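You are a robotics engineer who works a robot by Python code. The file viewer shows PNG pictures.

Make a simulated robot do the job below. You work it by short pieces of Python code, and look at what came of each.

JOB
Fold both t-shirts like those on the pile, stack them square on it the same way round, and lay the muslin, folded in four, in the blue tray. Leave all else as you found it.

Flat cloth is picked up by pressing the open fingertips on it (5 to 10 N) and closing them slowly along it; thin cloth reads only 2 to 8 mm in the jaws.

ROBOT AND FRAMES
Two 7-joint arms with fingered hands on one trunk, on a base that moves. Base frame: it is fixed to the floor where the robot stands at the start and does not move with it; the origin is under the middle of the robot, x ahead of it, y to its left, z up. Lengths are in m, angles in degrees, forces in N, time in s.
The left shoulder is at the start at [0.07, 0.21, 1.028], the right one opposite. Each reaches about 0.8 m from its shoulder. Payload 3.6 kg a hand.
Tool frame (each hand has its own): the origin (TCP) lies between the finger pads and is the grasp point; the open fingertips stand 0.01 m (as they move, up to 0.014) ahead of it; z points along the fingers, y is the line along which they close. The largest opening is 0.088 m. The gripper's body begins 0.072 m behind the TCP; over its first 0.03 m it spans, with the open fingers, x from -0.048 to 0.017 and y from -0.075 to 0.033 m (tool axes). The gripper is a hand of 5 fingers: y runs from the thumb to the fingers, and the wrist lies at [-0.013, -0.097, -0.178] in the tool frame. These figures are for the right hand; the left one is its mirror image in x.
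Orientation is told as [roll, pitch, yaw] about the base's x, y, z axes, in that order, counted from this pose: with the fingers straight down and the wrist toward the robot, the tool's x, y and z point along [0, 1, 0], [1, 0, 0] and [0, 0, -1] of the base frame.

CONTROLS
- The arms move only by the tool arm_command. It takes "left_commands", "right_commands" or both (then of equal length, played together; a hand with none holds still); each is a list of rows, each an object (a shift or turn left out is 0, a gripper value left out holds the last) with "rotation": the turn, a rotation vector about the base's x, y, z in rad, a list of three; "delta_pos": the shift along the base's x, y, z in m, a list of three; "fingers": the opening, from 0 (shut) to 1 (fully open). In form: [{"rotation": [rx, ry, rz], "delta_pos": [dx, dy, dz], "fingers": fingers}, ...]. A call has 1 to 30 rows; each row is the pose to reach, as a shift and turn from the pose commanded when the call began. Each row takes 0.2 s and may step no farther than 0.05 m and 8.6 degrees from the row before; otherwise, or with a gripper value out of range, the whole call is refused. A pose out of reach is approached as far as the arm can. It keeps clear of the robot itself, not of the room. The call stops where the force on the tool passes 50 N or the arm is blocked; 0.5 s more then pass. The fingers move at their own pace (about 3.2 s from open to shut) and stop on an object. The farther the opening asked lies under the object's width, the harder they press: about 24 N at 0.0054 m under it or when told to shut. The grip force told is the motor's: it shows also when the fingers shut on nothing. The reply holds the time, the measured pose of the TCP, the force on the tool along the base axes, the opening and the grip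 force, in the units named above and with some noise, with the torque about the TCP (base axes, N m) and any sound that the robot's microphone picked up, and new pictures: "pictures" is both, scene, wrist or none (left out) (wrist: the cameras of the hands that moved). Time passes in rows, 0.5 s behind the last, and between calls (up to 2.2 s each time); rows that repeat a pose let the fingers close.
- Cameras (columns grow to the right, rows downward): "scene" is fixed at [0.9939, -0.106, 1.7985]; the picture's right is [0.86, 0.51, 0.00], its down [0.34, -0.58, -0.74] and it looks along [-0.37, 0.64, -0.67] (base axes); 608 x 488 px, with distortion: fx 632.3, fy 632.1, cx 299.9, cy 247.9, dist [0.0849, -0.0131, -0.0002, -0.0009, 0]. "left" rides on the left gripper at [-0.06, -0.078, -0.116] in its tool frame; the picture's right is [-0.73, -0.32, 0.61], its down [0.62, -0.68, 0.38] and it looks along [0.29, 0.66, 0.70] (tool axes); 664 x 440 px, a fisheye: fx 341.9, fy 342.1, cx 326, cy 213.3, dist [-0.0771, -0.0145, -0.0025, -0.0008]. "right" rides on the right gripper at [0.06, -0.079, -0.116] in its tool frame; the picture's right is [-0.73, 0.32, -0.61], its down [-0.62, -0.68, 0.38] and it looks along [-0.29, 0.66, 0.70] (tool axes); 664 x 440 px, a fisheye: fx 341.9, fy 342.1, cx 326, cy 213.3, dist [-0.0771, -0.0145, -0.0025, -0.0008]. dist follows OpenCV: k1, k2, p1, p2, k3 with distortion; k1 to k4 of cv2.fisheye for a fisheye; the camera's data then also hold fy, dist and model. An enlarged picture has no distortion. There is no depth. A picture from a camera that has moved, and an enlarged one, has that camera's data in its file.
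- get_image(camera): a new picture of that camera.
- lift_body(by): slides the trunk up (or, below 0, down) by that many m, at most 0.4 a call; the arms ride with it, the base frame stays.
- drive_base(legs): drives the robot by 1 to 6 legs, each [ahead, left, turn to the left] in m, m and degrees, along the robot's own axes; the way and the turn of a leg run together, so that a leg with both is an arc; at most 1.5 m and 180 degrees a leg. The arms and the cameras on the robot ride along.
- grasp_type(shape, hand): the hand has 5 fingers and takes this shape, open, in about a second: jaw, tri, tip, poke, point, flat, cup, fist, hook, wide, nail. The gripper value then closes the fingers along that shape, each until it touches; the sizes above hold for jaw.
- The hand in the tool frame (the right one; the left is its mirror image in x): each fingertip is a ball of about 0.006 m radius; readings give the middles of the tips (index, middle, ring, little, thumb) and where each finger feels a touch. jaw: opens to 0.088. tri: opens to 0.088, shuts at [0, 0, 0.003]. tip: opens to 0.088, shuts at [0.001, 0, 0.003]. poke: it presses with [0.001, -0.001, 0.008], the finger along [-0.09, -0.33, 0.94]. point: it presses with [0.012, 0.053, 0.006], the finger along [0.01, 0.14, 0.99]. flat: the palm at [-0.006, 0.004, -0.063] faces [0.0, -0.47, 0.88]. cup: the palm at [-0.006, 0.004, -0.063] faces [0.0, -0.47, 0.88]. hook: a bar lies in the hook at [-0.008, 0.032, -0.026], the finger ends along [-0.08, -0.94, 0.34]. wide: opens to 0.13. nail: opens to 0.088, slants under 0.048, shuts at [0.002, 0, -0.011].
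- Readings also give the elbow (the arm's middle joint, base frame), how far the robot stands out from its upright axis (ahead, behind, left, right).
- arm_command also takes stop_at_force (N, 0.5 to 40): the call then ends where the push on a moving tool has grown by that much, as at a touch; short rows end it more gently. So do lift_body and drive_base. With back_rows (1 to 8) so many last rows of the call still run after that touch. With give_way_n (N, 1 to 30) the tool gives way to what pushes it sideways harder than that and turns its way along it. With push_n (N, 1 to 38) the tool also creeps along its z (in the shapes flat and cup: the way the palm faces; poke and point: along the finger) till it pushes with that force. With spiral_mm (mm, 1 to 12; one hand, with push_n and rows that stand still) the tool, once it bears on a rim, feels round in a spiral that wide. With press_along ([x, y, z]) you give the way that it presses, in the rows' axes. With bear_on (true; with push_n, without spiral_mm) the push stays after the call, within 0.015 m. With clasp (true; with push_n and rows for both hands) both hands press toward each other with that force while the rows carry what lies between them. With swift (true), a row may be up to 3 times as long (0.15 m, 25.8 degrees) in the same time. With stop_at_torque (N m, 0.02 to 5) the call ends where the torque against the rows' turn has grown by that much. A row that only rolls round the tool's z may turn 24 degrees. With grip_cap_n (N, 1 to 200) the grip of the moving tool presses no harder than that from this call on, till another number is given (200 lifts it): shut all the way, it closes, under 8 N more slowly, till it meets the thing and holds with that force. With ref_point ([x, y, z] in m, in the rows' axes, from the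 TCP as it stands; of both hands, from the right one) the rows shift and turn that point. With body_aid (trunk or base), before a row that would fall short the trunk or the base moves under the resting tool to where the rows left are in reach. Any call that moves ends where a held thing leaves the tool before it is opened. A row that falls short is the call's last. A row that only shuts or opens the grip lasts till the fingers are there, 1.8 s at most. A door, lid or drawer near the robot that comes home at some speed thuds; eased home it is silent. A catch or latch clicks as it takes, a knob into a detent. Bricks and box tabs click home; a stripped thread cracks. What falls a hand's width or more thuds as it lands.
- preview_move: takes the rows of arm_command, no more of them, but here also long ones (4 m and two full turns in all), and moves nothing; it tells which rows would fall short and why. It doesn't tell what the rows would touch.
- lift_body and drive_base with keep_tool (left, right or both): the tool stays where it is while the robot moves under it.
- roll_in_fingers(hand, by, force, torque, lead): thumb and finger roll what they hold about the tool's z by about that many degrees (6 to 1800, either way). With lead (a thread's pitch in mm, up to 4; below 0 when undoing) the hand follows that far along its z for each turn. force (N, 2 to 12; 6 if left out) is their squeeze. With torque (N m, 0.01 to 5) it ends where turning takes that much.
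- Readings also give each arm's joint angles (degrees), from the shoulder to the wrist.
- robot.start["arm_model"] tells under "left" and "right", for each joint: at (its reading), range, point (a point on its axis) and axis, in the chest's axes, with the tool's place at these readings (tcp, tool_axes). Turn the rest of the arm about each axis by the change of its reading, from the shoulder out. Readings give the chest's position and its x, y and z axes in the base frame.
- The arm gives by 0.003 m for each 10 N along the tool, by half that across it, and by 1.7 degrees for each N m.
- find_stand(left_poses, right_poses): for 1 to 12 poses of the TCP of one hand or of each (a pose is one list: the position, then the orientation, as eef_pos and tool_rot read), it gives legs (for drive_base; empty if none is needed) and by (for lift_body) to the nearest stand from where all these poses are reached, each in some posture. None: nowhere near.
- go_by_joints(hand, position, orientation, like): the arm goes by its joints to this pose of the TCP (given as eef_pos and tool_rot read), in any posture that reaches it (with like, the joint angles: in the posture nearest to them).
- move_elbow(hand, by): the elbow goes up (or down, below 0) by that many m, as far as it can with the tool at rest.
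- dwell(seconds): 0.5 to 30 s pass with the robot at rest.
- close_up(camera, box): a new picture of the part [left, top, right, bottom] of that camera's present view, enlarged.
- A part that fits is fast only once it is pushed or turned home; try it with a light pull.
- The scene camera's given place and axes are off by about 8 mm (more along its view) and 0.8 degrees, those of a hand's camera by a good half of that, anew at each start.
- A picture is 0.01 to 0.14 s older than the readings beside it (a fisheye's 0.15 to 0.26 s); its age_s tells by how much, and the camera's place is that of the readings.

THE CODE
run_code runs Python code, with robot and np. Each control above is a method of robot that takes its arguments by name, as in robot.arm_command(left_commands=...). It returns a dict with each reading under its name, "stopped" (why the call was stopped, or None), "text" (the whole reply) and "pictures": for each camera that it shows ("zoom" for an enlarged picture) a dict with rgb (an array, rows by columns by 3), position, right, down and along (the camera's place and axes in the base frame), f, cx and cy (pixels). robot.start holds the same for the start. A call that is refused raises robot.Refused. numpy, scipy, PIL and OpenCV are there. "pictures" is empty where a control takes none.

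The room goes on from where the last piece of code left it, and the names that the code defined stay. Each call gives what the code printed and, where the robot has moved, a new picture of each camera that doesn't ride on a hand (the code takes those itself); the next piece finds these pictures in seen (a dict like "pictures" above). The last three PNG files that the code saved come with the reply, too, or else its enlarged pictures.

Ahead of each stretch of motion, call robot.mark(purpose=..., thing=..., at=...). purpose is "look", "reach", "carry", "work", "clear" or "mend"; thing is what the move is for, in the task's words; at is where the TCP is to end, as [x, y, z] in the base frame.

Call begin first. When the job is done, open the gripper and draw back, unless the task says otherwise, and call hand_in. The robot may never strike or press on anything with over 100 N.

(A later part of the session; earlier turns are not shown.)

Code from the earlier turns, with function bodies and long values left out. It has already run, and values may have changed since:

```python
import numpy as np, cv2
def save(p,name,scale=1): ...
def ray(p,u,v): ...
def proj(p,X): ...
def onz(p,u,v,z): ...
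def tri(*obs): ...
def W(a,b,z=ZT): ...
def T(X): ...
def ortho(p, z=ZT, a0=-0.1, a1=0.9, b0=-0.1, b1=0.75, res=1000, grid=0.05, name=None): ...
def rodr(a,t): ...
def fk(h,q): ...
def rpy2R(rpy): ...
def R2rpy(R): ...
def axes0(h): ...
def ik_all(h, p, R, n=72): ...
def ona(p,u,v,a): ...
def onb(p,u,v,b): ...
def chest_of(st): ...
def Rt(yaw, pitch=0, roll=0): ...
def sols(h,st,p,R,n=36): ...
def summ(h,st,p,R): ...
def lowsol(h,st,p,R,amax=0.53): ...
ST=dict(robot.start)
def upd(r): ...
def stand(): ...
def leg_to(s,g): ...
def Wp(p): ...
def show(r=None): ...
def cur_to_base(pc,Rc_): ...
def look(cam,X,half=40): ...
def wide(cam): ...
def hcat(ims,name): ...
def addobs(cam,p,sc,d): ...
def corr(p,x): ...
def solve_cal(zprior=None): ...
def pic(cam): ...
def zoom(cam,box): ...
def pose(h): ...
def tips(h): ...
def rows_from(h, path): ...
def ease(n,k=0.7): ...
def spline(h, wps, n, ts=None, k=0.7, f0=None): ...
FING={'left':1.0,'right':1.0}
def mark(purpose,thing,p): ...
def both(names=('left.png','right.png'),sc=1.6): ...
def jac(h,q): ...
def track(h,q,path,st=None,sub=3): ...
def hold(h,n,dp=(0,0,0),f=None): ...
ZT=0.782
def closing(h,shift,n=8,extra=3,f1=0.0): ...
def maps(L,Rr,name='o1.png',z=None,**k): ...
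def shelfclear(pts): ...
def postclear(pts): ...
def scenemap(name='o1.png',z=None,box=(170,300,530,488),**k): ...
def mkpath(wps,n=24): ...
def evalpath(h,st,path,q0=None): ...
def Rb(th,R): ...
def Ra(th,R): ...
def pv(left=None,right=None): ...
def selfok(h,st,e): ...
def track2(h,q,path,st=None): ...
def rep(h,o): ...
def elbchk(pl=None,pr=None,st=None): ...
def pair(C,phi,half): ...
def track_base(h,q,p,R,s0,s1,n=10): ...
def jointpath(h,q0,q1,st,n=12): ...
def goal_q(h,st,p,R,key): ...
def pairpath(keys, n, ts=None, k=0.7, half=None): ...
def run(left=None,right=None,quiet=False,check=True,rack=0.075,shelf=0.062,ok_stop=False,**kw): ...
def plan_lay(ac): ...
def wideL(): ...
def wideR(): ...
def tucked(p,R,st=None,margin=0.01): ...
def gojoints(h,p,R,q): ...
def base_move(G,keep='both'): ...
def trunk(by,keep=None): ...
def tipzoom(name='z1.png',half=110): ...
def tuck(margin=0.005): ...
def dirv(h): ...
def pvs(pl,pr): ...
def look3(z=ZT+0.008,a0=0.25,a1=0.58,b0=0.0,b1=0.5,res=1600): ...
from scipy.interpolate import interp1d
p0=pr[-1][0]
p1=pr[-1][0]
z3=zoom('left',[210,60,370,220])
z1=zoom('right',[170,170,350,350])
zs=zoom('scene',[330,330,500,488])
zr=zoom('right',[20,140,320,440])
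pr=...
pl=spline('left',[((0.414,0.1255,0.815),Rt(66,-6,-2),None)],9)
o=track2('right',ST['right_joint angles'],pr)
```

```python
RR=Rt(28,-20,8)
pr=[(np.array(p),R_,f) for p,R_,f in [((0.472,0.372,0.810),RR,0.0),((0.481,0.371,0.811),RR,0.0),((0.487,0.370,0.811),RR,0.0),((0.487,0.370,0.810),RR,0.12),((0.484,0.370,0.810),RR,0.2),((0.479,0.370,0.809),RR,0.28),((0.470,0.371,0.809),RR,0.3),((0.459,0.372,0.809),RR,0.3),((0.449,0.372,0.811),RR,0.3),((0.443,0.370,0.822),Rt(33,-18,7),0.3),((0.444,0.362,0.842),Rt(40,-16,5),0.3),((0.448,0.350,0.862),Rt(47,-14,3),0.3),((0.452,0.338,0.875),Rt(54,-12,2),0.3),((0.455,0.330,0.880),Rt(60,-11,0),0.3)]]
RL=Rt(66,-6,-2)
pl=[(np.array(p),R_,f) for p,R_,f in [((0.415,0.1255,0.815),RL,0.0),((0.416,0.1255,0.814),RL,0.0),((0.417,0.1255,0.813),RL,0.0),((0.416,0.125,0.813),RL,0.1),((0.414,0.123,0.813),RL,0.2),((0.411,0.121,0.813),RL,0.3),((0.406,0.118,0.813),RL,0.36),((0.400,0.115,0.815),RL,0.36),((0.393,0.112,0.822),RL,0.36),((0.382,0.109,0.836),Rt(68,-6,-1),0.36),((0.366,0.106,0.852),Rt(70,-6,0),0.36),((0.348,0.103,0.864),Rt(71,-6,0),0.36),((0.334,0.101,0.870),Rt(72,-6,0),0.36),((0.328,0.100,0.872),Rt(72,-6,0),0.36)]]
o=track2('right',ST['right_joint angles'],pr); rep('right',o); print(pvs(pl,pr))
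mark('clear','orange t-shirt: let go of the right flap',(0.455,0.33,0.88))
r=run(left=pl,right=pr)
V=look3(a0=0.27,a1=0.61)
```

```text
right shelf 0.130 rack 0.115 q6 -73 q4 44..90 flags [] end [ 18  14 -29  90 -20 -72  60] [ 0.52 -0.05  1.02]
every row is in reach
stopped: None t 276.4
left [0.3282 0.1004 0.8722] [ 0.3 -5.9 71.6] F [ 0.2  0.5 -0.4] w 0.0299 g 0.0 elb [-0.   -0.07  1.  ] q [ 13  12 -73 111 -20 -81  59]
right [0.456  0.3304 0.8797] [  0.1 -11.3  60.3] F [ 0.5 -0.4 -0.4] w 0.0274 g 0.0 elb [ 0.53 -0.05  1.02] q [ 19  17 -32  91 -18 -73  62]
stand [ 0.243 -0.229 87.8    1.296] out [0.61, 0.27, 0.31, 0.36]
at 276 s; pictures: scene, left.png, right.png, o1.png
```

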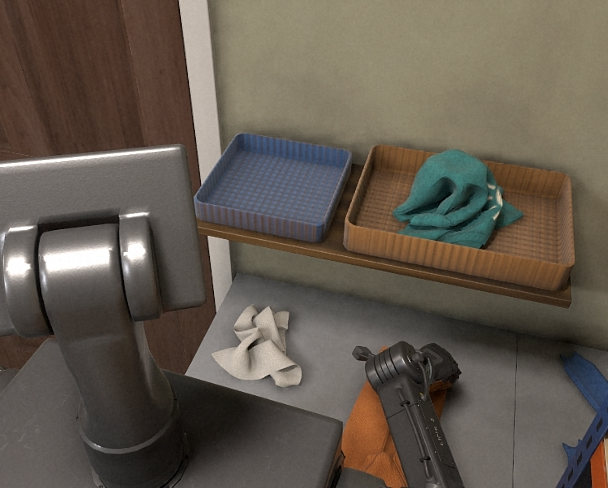

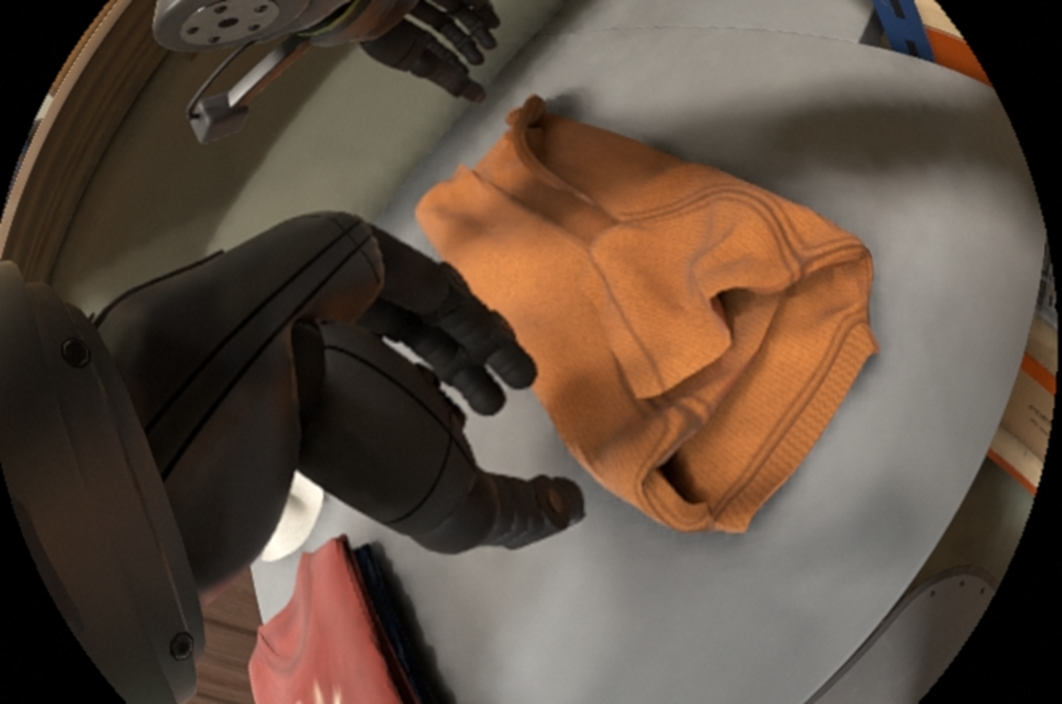

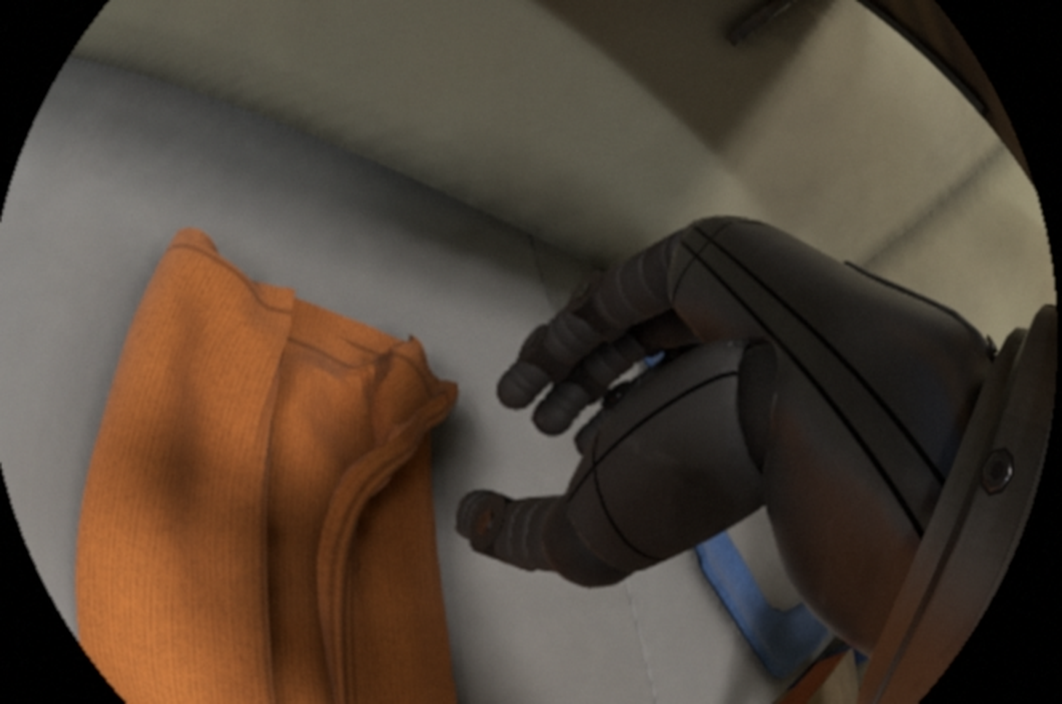

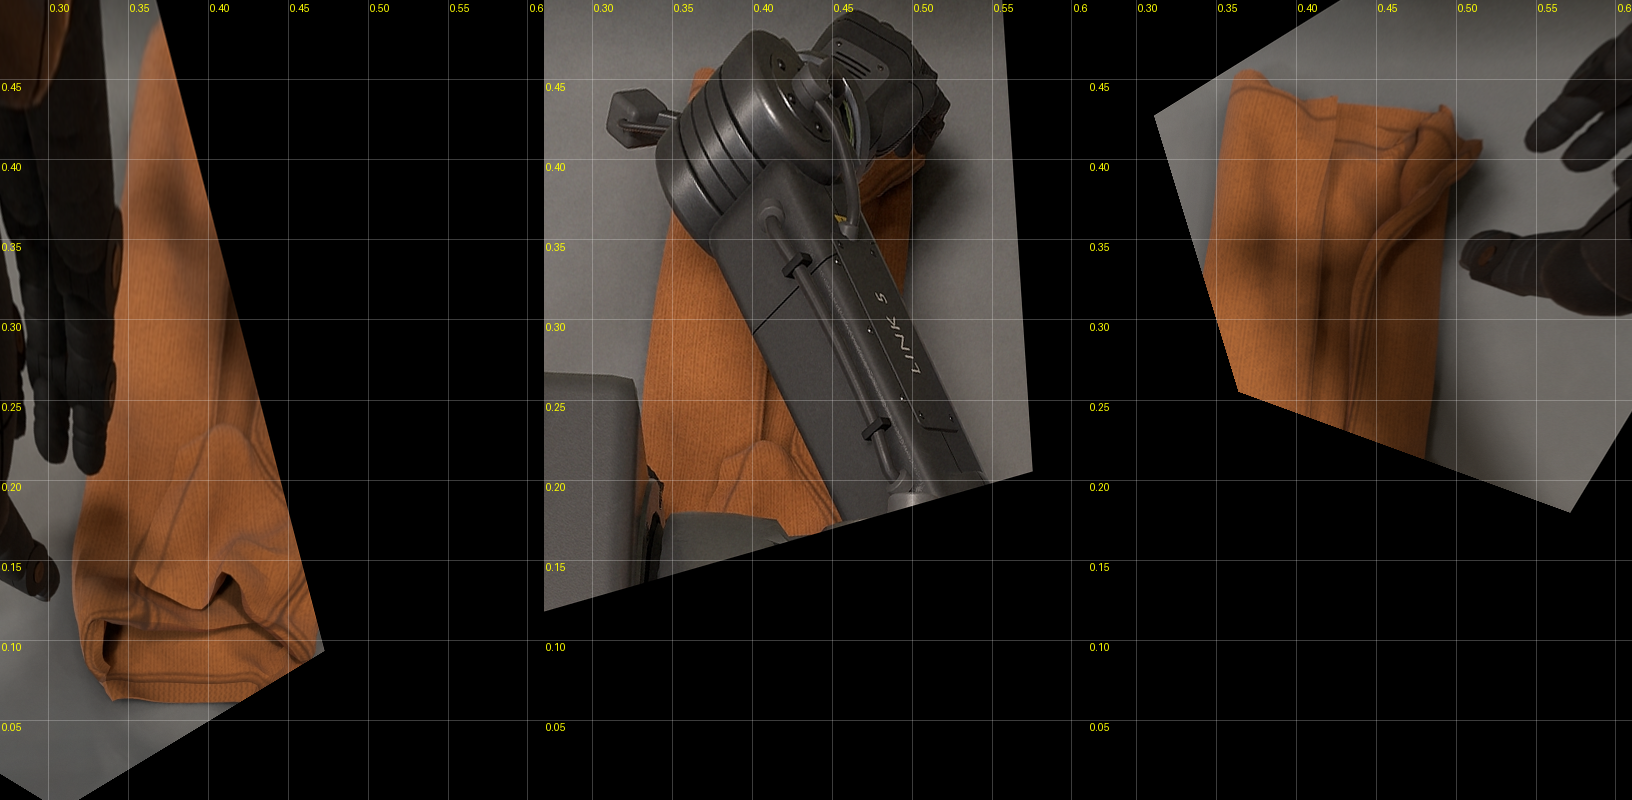

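```python
z1=zoom('right',[190,190,310,310]); save(z1,'z1.png',1.2)
z3=zoom('left',[290,40,380,130]); save(z3,'z3.png',1.2)
```

```text
at 276 s; pictures: z1.png, z3.png
```

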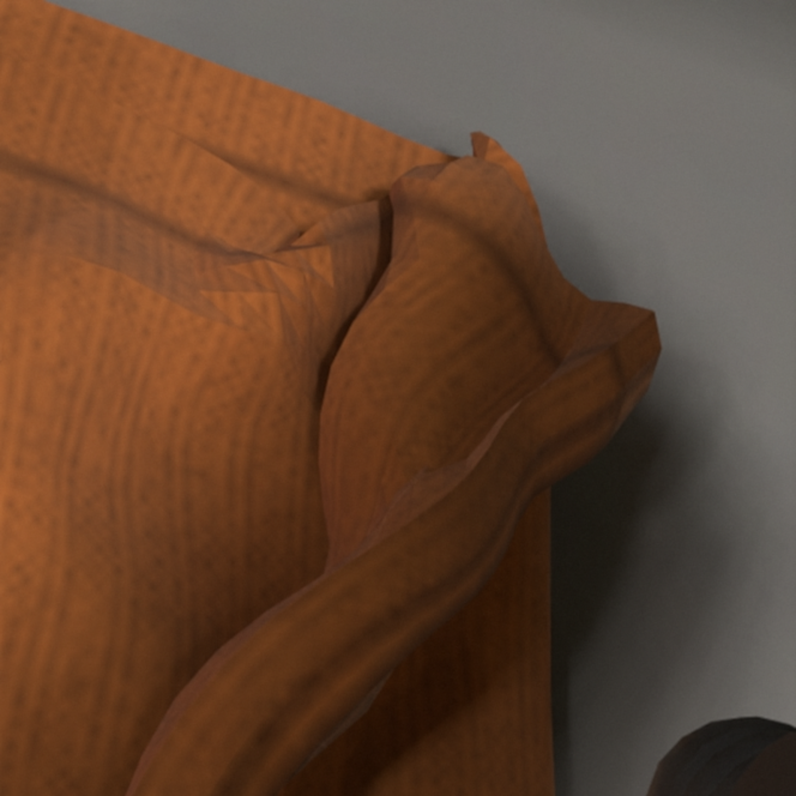

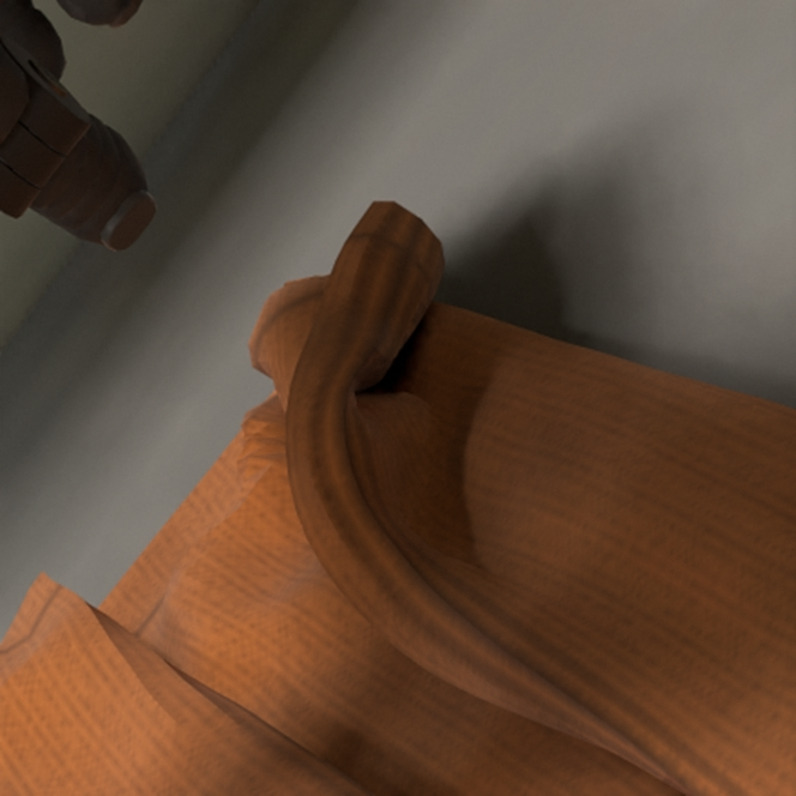

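```python
for a_,b_ in [((655,312),(385,203)),((615,345),(365,235)),((410,190),(255,345))]:
    X=tri((z1,a_[0]/1.2,a_[1]/1.2),(z3,b_[0]/1.2,b_[1]/1.2)); print(np.round(T(X[0]),4),X[1])
cl=np.array([(395,215),(385,260),(355,320),(325,400),(335,480),(400,570),(500,660)])/1.2
cr=np.array([(658,345),(620,400),(545,460),(490,540),(400,620),(310,700),(240,790)])/1.2
crd=interp1d(np.arange(len(cr)),cr,axis=0)(np.linspace(0,len(cr)-1,200))
for u,v in cl:
    best=None
    for z in np.arange(0.785,0.85,0.001):
        P=np.array(onz(z3,u,v,z)); uv=proj(z1,P); d=np.min(np.linalg.norm(crd-uv,axis=1))
        if best is None or d<best[0]: best=(d,P)
    print(np.round(T(best[1]),3),round(best[0],1))
```

```text
[0.5033 0.4018 0.8052] [0.0003, 0.0003]
[0.4941 0.3937 0.808 ] [0.0001, 0.0001]
[0.4719 0.4124 0.8036] [0.0012, 0.0012]
[0.5   0.393 0.806] 0.7
[0.49  0.383 0.807] 1.2
[0.475 0.368 0.812] 3.7
[0.458 0.352 0.815] 1.7
[0.448 0.341 0.811] 4.5
[0.446 0.343 0.792] 62.7
[0.44  0.314 0.785] 334.2
at 276 s; pictures: none, as the robot has not moved
```

```python
for yaw,pit,rol in ((15,-5,14),(25,-8,14),(35,-10,10)):
    R=Rt(yaw,pit,rol)
    pr=spline('right',[((0.494,0.390,0.845),R,0.4),((0.497,0.395,0.807),R,0.4),((0.485,0.403,0.825),R,0.4),((0.448,0.413,0.811),Rt(yaw+20,pit-8,rol),0.4),((0.425,0.415,0.809),Rt(yaw+20,pit-8,rol),0.4)],22)
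    o=track2('right',ST['right_joint angles'],pr); print(yaw,pit,rol,np.round(R[:,2],2),end=' '); rep('right',o); print('     ',pvs(None,pr))
```

```text
15 -5 14 [ 0.02  0.26 -0.97]   right shelf 0.094 rack 0.109 q6 -75 q4 36..89 flags [] end [ 38  -4 -30  36 -40 -56 104] [0.43 0.04 1.07]
      every row is in reach
25 -8 14 [ 0.02  0.28 -0.96]   right shelf 0.104 rack 0.109 q6 -73 q4 45..89 flags [] end [ 33   1 -32  45 -39 -50  98] [0.45 0.02 1.05]
      every row is in reach
35 -10 10 [ 0.04  0.24 -0.97]   right shelf 0.107 rack 0.109 q6 -72 q4 48..89 flags [] end [ 31   3 -34  48 -36 -46  89] [0.47 0.01 1.05]
      every row is in reach
at 276 s; pictures: scene
```

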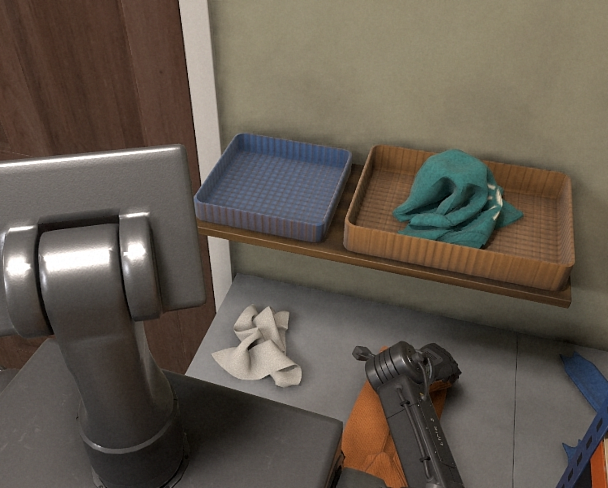

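```python
R=Rt(15,-3,13)
mark('reach','orange t-shirt: right hem corner',(0.493,0.397,0.806))
pr=spline('right',[((0.490,0.390,0.842),Rt(22,-4,11),0.42),((0.493,0.397,0.806),R,0.42)],11)
p0=pr[-1][0]; pr+=[pr[-1]]
for i in range(1,8): pr.append((p0+np.array([-0.003*i/7,-0.001*i/7,0]),R,0.42*(1-i/7)))
pr+=[pr[-1]]*2
p1=pr[-1][0]
pr+=[(p1+np.array(d),R,0.0) for d in [(0,0,0.004),(-0.002,0.002,0.012),(-0.006,0.005,0.019),(-0.009,0.007,0.022)]]
r=run(right=pr)
L,Rr=both()
z3=zoom('left',[270,20,380,130]); save(z3,'z3.png',1.2)
```

```text
stopped: stopped in row 18 (right hand): the held thing left the tool; the commanded pose is now the measured one t 281.3
left [0.3281 0.0999 0.8722] [ 0.3 -6.  71.7] F [ 0.2  0.4 -0.8] w 0.0299 g 0.0 elb [-0.   -0.07  1.  ] q [ 13  12 -73 111 -20 -81  59]
right [0.4907 0.396  0.8059] [12.8 -3.1 14.8] F [ 1.2 -1.  -0.1] w 0.008 g 0.1 elb [0.44 0.05 1.08] q [ 39  -1 -20  36 -32 -66 106]
stand [ 0.243 -0.229 87.8    1.296] out [0.65, 0.27, 0.31, 0.27]
Traceback (most recent call last):
  File "code118", line 9, in <module>
    r=run(right=pr)
  File "code62", line 27, in run
    if r.get('stopped') and not ok_stop: raise RuntimeError('stopped')
                                         ^^^^^^^^^^^^^^^^^^^^^^^^^^^^^
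RuntimeError: stopped
at 281 s; pictures: scene
```

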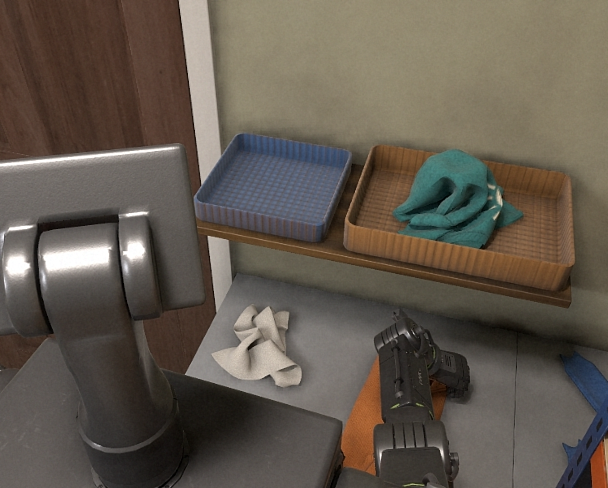

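```python
L,Rr=both(names=(None,'right.png'))
z3=zoom('left',[280,30,390,140]); save(z3,'z3.png',1.2)
z1=zoom('right',[230,190,390,350]); save(z1,'z1.png',1.2); print(tips('right'))
```

```text
[[0.50017338 0.40272977 0.80474878]
 [0.50165592 0.39006004 0.80290758]
 [0.50548862 0.37630581 0.80121006]
 [0.50916556 0.36238734 0.80861522]
 [0.4896885  0.39559977 0.80550415]]
at 285 s; pictures: right.png, z3.png, z1.png
```

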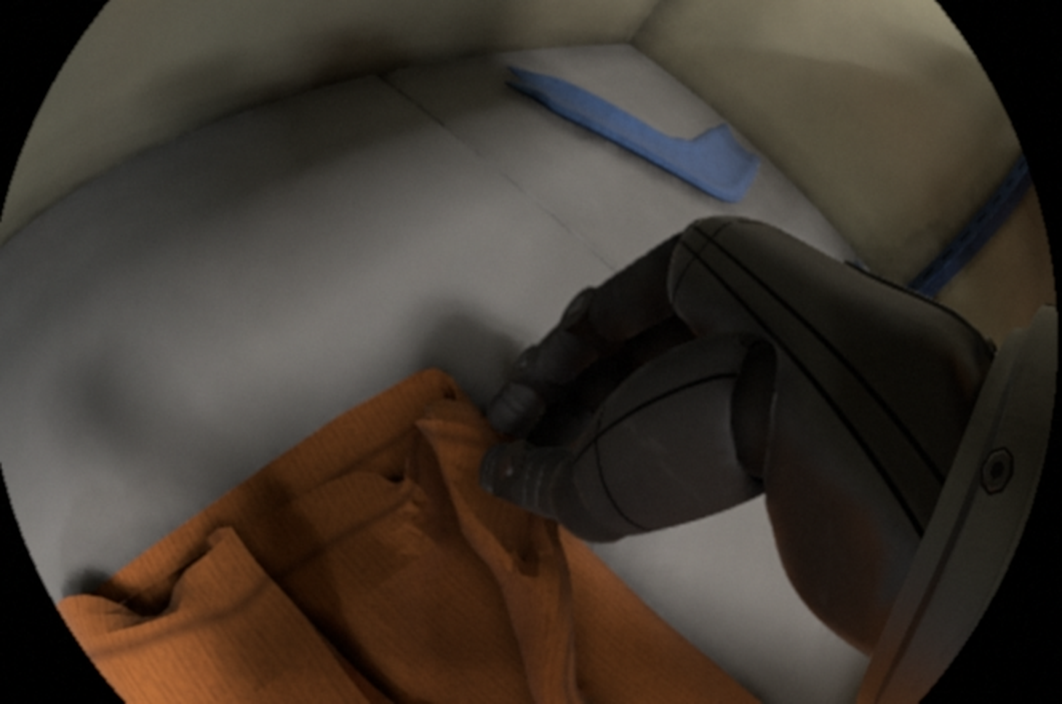

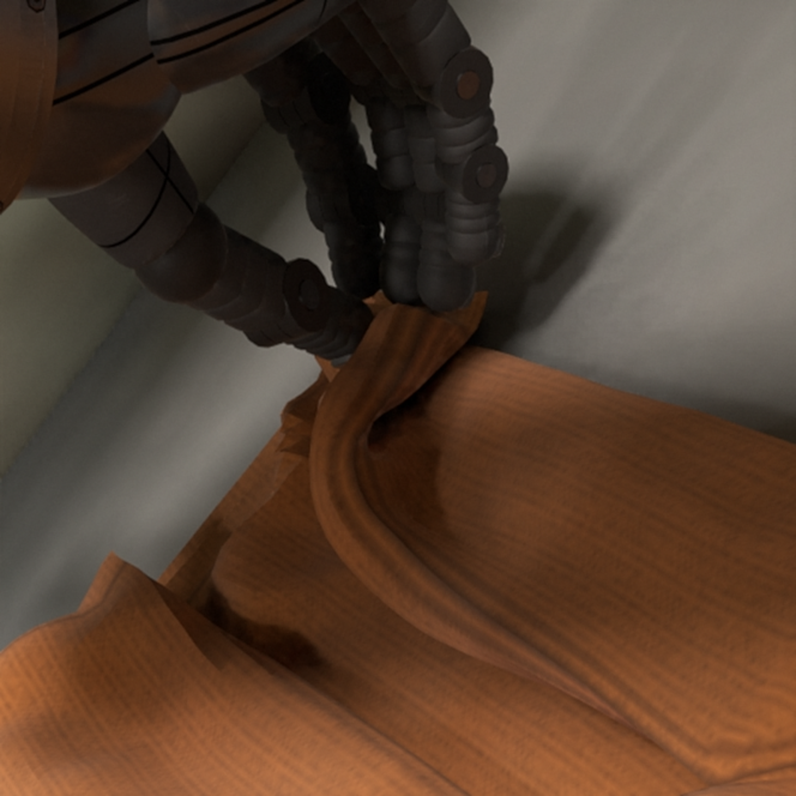

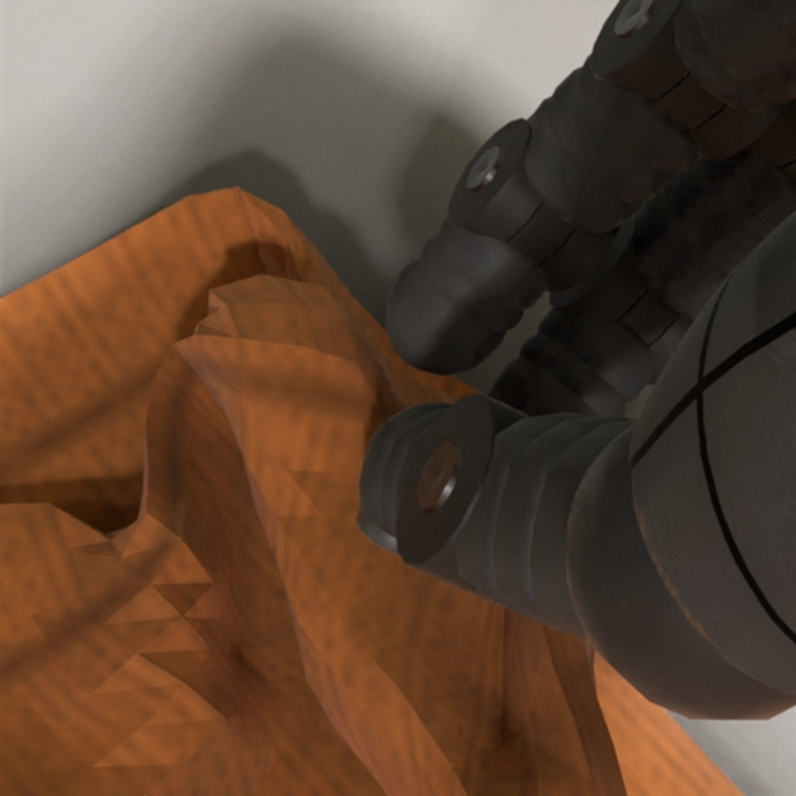

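```python
FING['right']=0.05
R=Rt(15,-3,13); R2=Rt(30,-8,10)
pr=spline('right',[((0.496,0.385,0.824),R,None),((0.501,0.358,0.820),Rt(25,-6,10),None),((0.495,0.347,0.8075),R2,None)],7,k=0.4)
pts=[(0.488,0.354,0.807),(0.479,0.364,0.807),(0.469,0.376,0.807),(0.459,0.388,0.8075),(0.449,0.399,0.808),(0.439,0.408,0.808),(0.430,0.413,0.809),(0.424,0.414,0.814),(0.423,0.410,0.826)]
pr+=[(np.array(p),R2,None) for p in pts]
pr+=[(np.array(p),R_,f) for p,R_,f in [((0.426,0.398,0.845),Rt(35,-9,8),0.1),((0.432,0.380,0.863),Rt(42,-10,6),0.18),((0.440,0.360,0.875),Rt(49,-11,4),0.26),((0.447,0.342,0.881),Rt(56,-11,2),0.34),((0.451,0.332,0.883),Rt(61,-11,0),0.4)]]
o=track2('right',ST['right_joint angles'],pr); rep('right',o); print(pvs(None,pr))
mark('mend','orange t-shirt: sweep the right hem corner in',(0.424,0.414,0.814))
r=run(right=pr)
V=look3(a0=0.27,a1=0.61)
```

```text
right shelf 0.100 rack 0.115 q6 -73 q4 26..90 flags [] end [ 18  14 -30  90 -19 -72  59] [ 0.52 -0.05  1.02]
every row is in reach
stopped: None t 289.7
left [0.3284 0.1001 0.8722] [ 0.3 -5.9 71.7] F [ 0.2  0.9 -0.5] w 0.0299 g 0.1 elb [-0.   -0.07  1.  ] q [ 13  12 -73 111 -20 -81  59]
right [0.451  0.3314 0.8832] [ -0.2 -11.1  61.2] F [ 0.4 -0.9 -0.1] w 0.0325 g 0.0 elb [ 0.56 -0.04  1.04] q [ 24  22 -41  91 -12 -75  69]
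stand [ 0.243 -0.229 87.8    1.297] out [0.61, 0.27, 0.31, 0.38]
at 290 s; pictures: scene, left.png, right.png, o1.png
```

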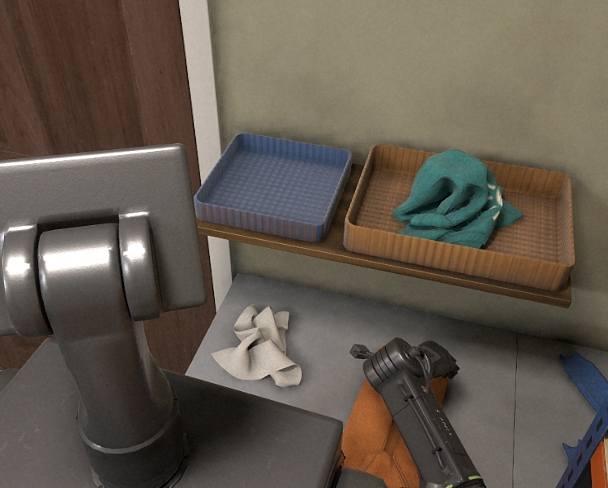

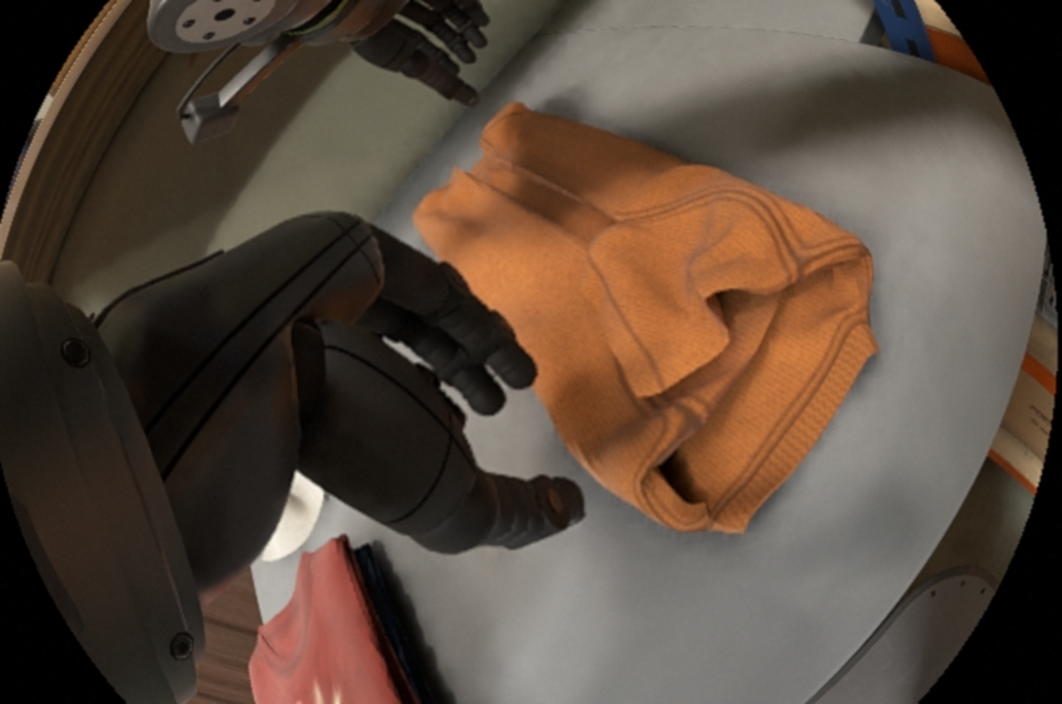

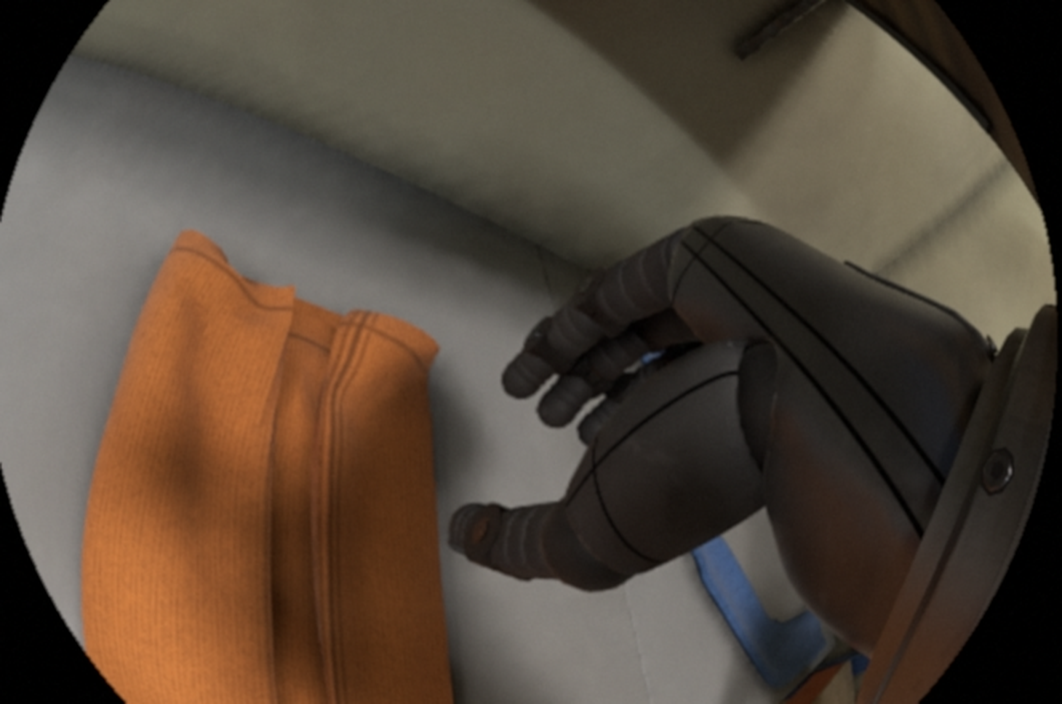

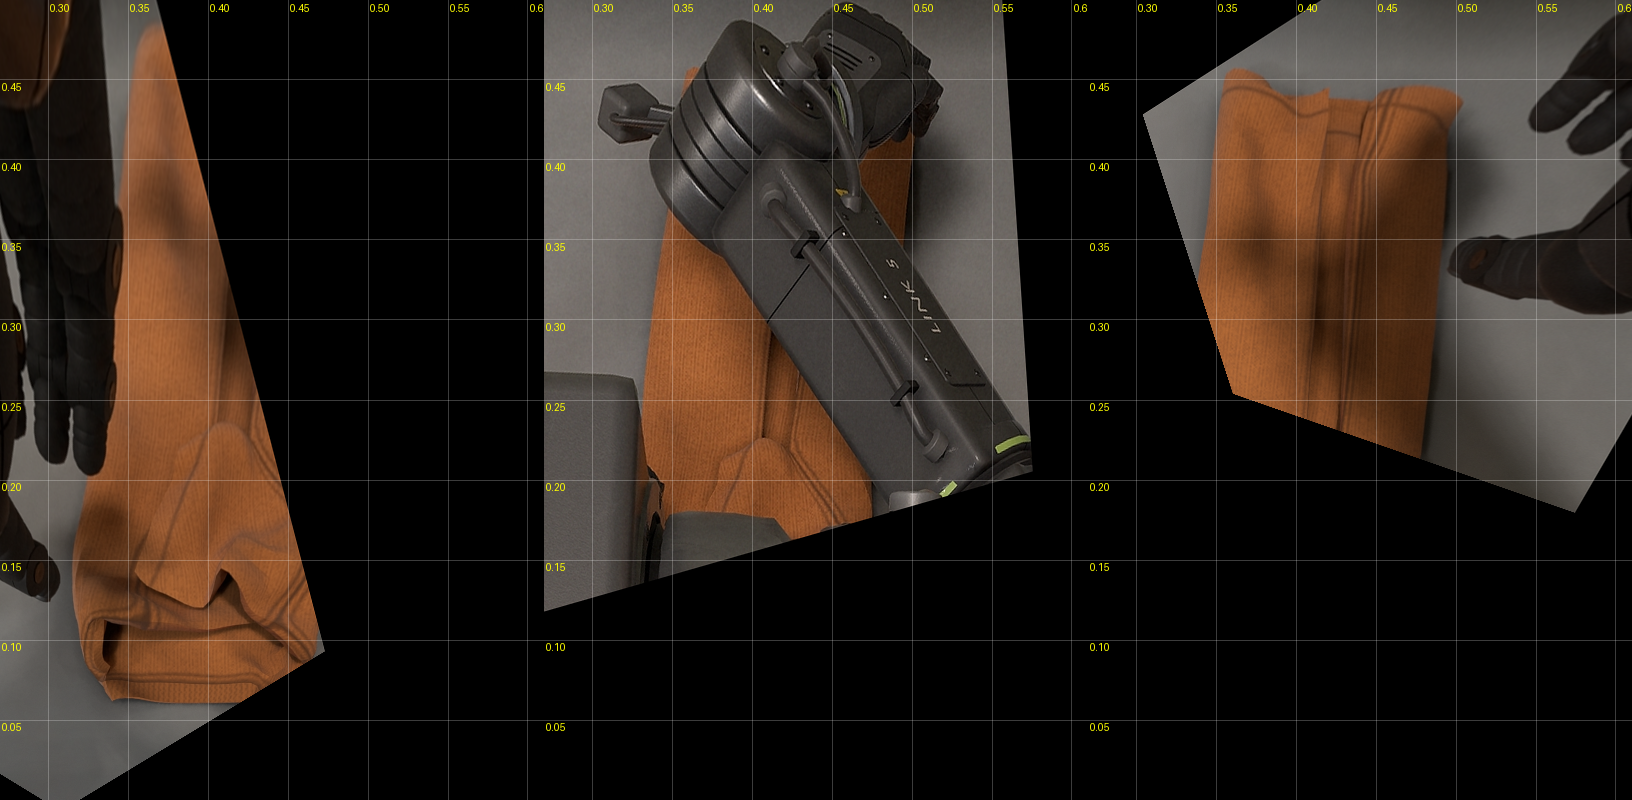

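```python
z3=zoom('left',[360,120,600,360]); save(z3,'z3.png',1.3)
ortho(z3,z=ZT+0.012,a0=0.28,a1=0.5,b0=0.03,b1=0.2,res=4000,grid=0.02,name='o1.png')
def foldkeys(pL,pR,eL,eR,yL,yR,H=0.135,p0=-5,p1=-16):
    out=[]
    for s,e,y in((pL,eL,yL),(pR,eR,yR)):
        s=np.array(s);e=np.array(e); w=[]
        for t,h in((0.06,0.30),(0.22,0.75),(0.45,1.0),(0.62,0.88),(0.82,0.46),(1.0,0.0)):
            p=s*(1-t)+e*t; p[2]+=h*H; w.append((p,Rt(y[0]*(1-t)+y[1]*t,p0+(p1-p0)*min(1,t*2.5)),None))
        out.append(w)
    return out
pL=(0.327,0.106,0.795);pR=(0.454,0.096,0.795);eL=(0.363,0.402,0.822);eR=(0.488,0.392,0.822)
wl,wr=foldkeys(pL,pR,eL,eR,(62,66),(103,95))
```

```text
at 290 s; pictures: z3.png, o1.png
```

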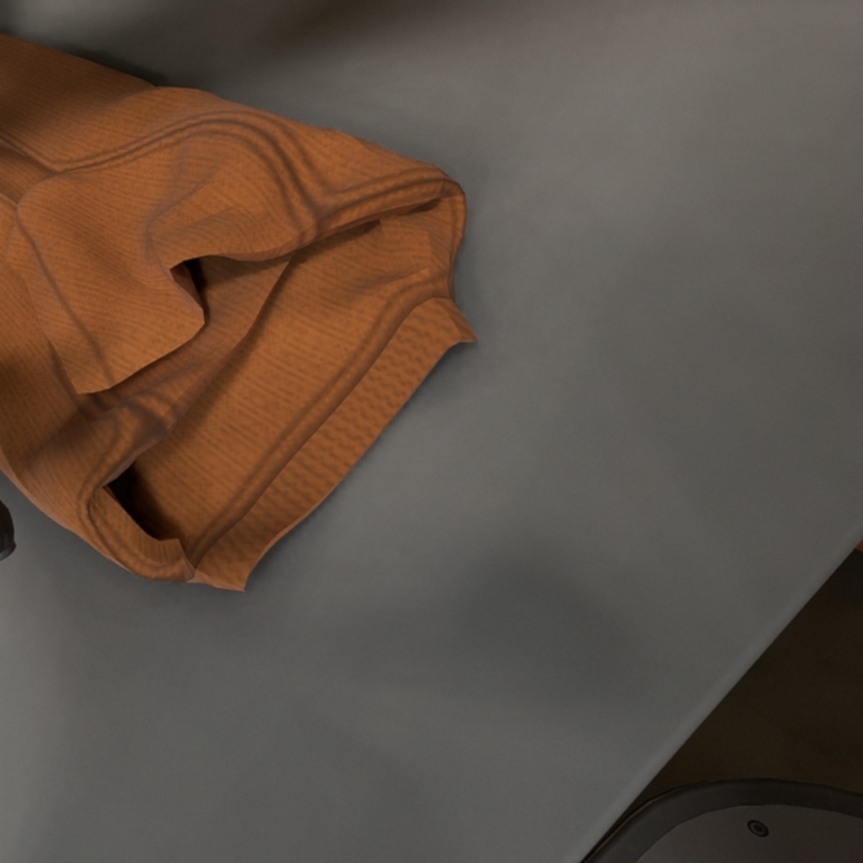

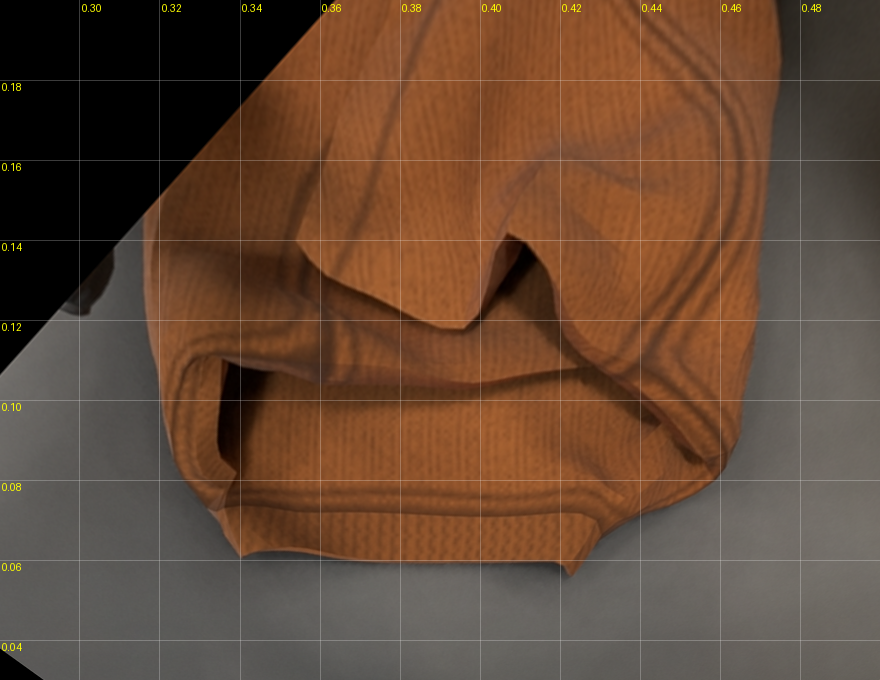

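```python
pL=np.array((0.324,0.105,0.795));pR=np.array((0.451,0.093,0.795));eL=(0.361,0.400,0.822);eR=(0.487,0.392,0.822)
def simfold(st,yL=(58,66),yR=(102,98),p0=-5,p1=-16):
    wl,wr=foldkeys(pL,pR,eL,eR,yL,yR,p0=p0,p1=p1)
    RL=Rt(yL[0],p0);RR=Rt(yR[0],p0)
    hv=np.array([0,0,0.05])
    x=tucked(pR+hv,RR,st=st); print(' tucked',np.round(x[2],3),np.round(x[1]))
    o=track2('right',x[1],mkpath([(pR+hv,RR),(pR,RR)]+[(w[0],w[1]) for w in wr],36),st=st); rep('right',o)
    o=track2('left',ST['left_joint angles'],mkpath([(pL+hv,RL),(pL,RL)]+[(w[0],w[1]) for w in wl],36),st=st); rep('left',o)
    return x
for st in [stand(),(0.243,-0.229,87.8,1.27),(0.22,-0.20,87.8,1.29),(0.22,-0.20,82,1.29),(0.20,-0.21,80,1.28)]:
    print(st); 
    try: simfold(st)
    except Exception as e: print(e)
```

```text
(np.float64(0.2431), np.float64(-0.229), 87.8, 1.297)
 tucked [ 0.46  -0.305  1.021] [-32.   1.   4. 126.  17. -54. -21.]
  right shelf 0.140 rack 0.108 q6 -64 q4 63..128 flags [] end [ 21   5   1  63  24 -34 -24] [ 0.49 -0.03  1.02]
  left shelf 0.125 rack 0.333 q6 -68 q4 22..110 flags [] end [ 49 -13 -70  22  -2 -18  58] [0.14 0.07 1.11]
(0.243, -0.229, 87.8, 1.27)
 tucked [ 0.46  -0.305  0.993] [-32.   1.   5. 131.  16. -60. -20.]
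  right shelf 0.140 rack 0.108 q6 -70 q4 70..132 flags [] end [ 20   5   2  70  21 -39 -21] [ 0.49 -0.04  0.99]
  left shelf 0.125 rack 0.333 q6 -72 q4 39..114 flags [] end [ 45  -8 -61  39   0 -28  47] [0.11 0.07 1.07]
(0.22, -0.2, 87.8, 1.29)
 tucked [ 0.424 -0.299  1.026] [-37.  -2.  11. 130.  24. -55. -30.]
  right shelf 0.140 rack 0.108 q6 -66 q4 73..132 flags [] end [ 15   5   6  73  26 -39 -29] [ 0.47 -0.03  1.  ]
  left shelf 0.125 rack 0.333 q6 -73 q4 38..112 flags [] end [ 42 -10 -63  38  -9 -28  55] [0.1  0.08 1.08]
(0.22, -0.2, 82, 1.29)
 tucked [ 0.429 -0.301  1.015] [-32.   1.   5. 128.  22. -57. -28.]
  right shelf 0.140 rack 0.108 q6 -67 q4 66..129 flags [] end [ 20   3   0  66  25 -37 -29] [ 0.47 -0.03  1.01]
  left shelf 0.125 rack 0.333 q6 -75 q4 50..115 flags [] end [ 39  -1 -61  50  -9 -34  56] [0.08 0.1  1.06]
(0.2, -0.21, 80, 1.28)
 tucked [ 0.422 -0.299  0.996] [-28.   4.   6. 127.  24. -61. -28.]
  right shelf 0.140 rack 0.108 q6 -70 q4 62..127 flags [] end [ 25   2   2  62  27 -38 -34] [ 0.46 -0.03  1.01]
  left shelf 0.125 rack 0.333 q6 -76 q4 47..114 flags [] end [ 41  -3 -59  47  -9 -35  56] [0.08 0.1  1.06]
at 290 s; pictures: none, as the robot has not moved
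```

```python
RR=Rt(102,-5); ph=np.array([0.453,0.088,0.875])
x=tucked(ph,RR); print(np.round(x[2],3),np.round(x[1]))
o=jointpath('right',ST['right_joint angles'],x[1],stand()); print('min z',min(k[1][-1][2] for k in o),'rack',min(postclear(k[1]) for k in o),[np.round(k[1][-1],2) for k in o[::3]])
mark('reach','orange t-shirt: right shoulder corner',(0.451,0.093,0.80))
if min(k[1][-1][2] for k in o)>0.85:
    gojoints('right',ph,RR,x[1]); trunk(-0.025); print(stand(),pose('left')[0],pose('right')[0])
    L,Rr=both(); maps(L,Rr,'o1.png',z=ZT+0.012,a0=0.26,a1=0.54,b0=0.0,b1=0.3,res=2400)
```

```text
[ 0.46  -0.309  1.023] [-33.   1.   5. 132.  17. -60. -20.]
right joint path tcp [[0.45, 0.33, 0.88], [0.41, 0.28, 0.87], [0.39, 0.24, 0.86], [0.39, 0.19, 0.86], [0.41, 0.15, 0.86], [0.43, 0.11, 0.87]]
  right shelf 0.128 rack 0.080 q6 -75 q4 91..132 flags [] end [-33   1   5 132  17 -60 -20] [ 0.46 -0.31  1.02]
min z 0.9893793415858202 rack 0.07976873460890983 [array([0.42, 0.25, 1.  ]), array([0.41, 0.19, 0.99]), array([0.42, 0.13, 0.99]), array([0.45, 0.07, 0.99])]
right joint path tcp [[0.45, 0.33, 0.88], [0.41, 0.28, 0.87], [0.39, 0.24, 0.86], [0.39, 0.19, 0.86], [0.41, 0.15, 0.86], [0.43, 0.11, 0.87]]
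  right shelf 0.128 rack 0.080 q6 -75 q4 91..132 flags [] end [-33   1   5 132  17 -60 -20] [ 0.46 -0.31  1.02]
stopped: None t 291.7
left [0.3284 0.0999 0.8723] [ 0.3 -6.  71.7] F [ 0.1  0.6 -0.3] w 0.0299 g 0.1 elb [-0.   -0.07  1.  ] q [ 14  12 -73 111 -20 -81  59]
right [0.4536 0.0871 0.8756] [  0.   -4.8 101.9] F [ 0.4 -0.6  0.2] w 0.0326 g 0.0 elb [ 0.51 -0.31  1.03] q [-33  12   1 133  15 -57  -8]
stand [ 0.243 -0.229 87.8    1.296] out [0.39, 0.27, 0.31, 0.33]
(np.float64(0.2431), np.float64(-0.229), 87.8, 1.2717) [0.3288 0.0996 0.848 ] [0.4533 0.0875 0.851 ]
at 293 s; pictures: scene, left.png, right.png, o1.png
```

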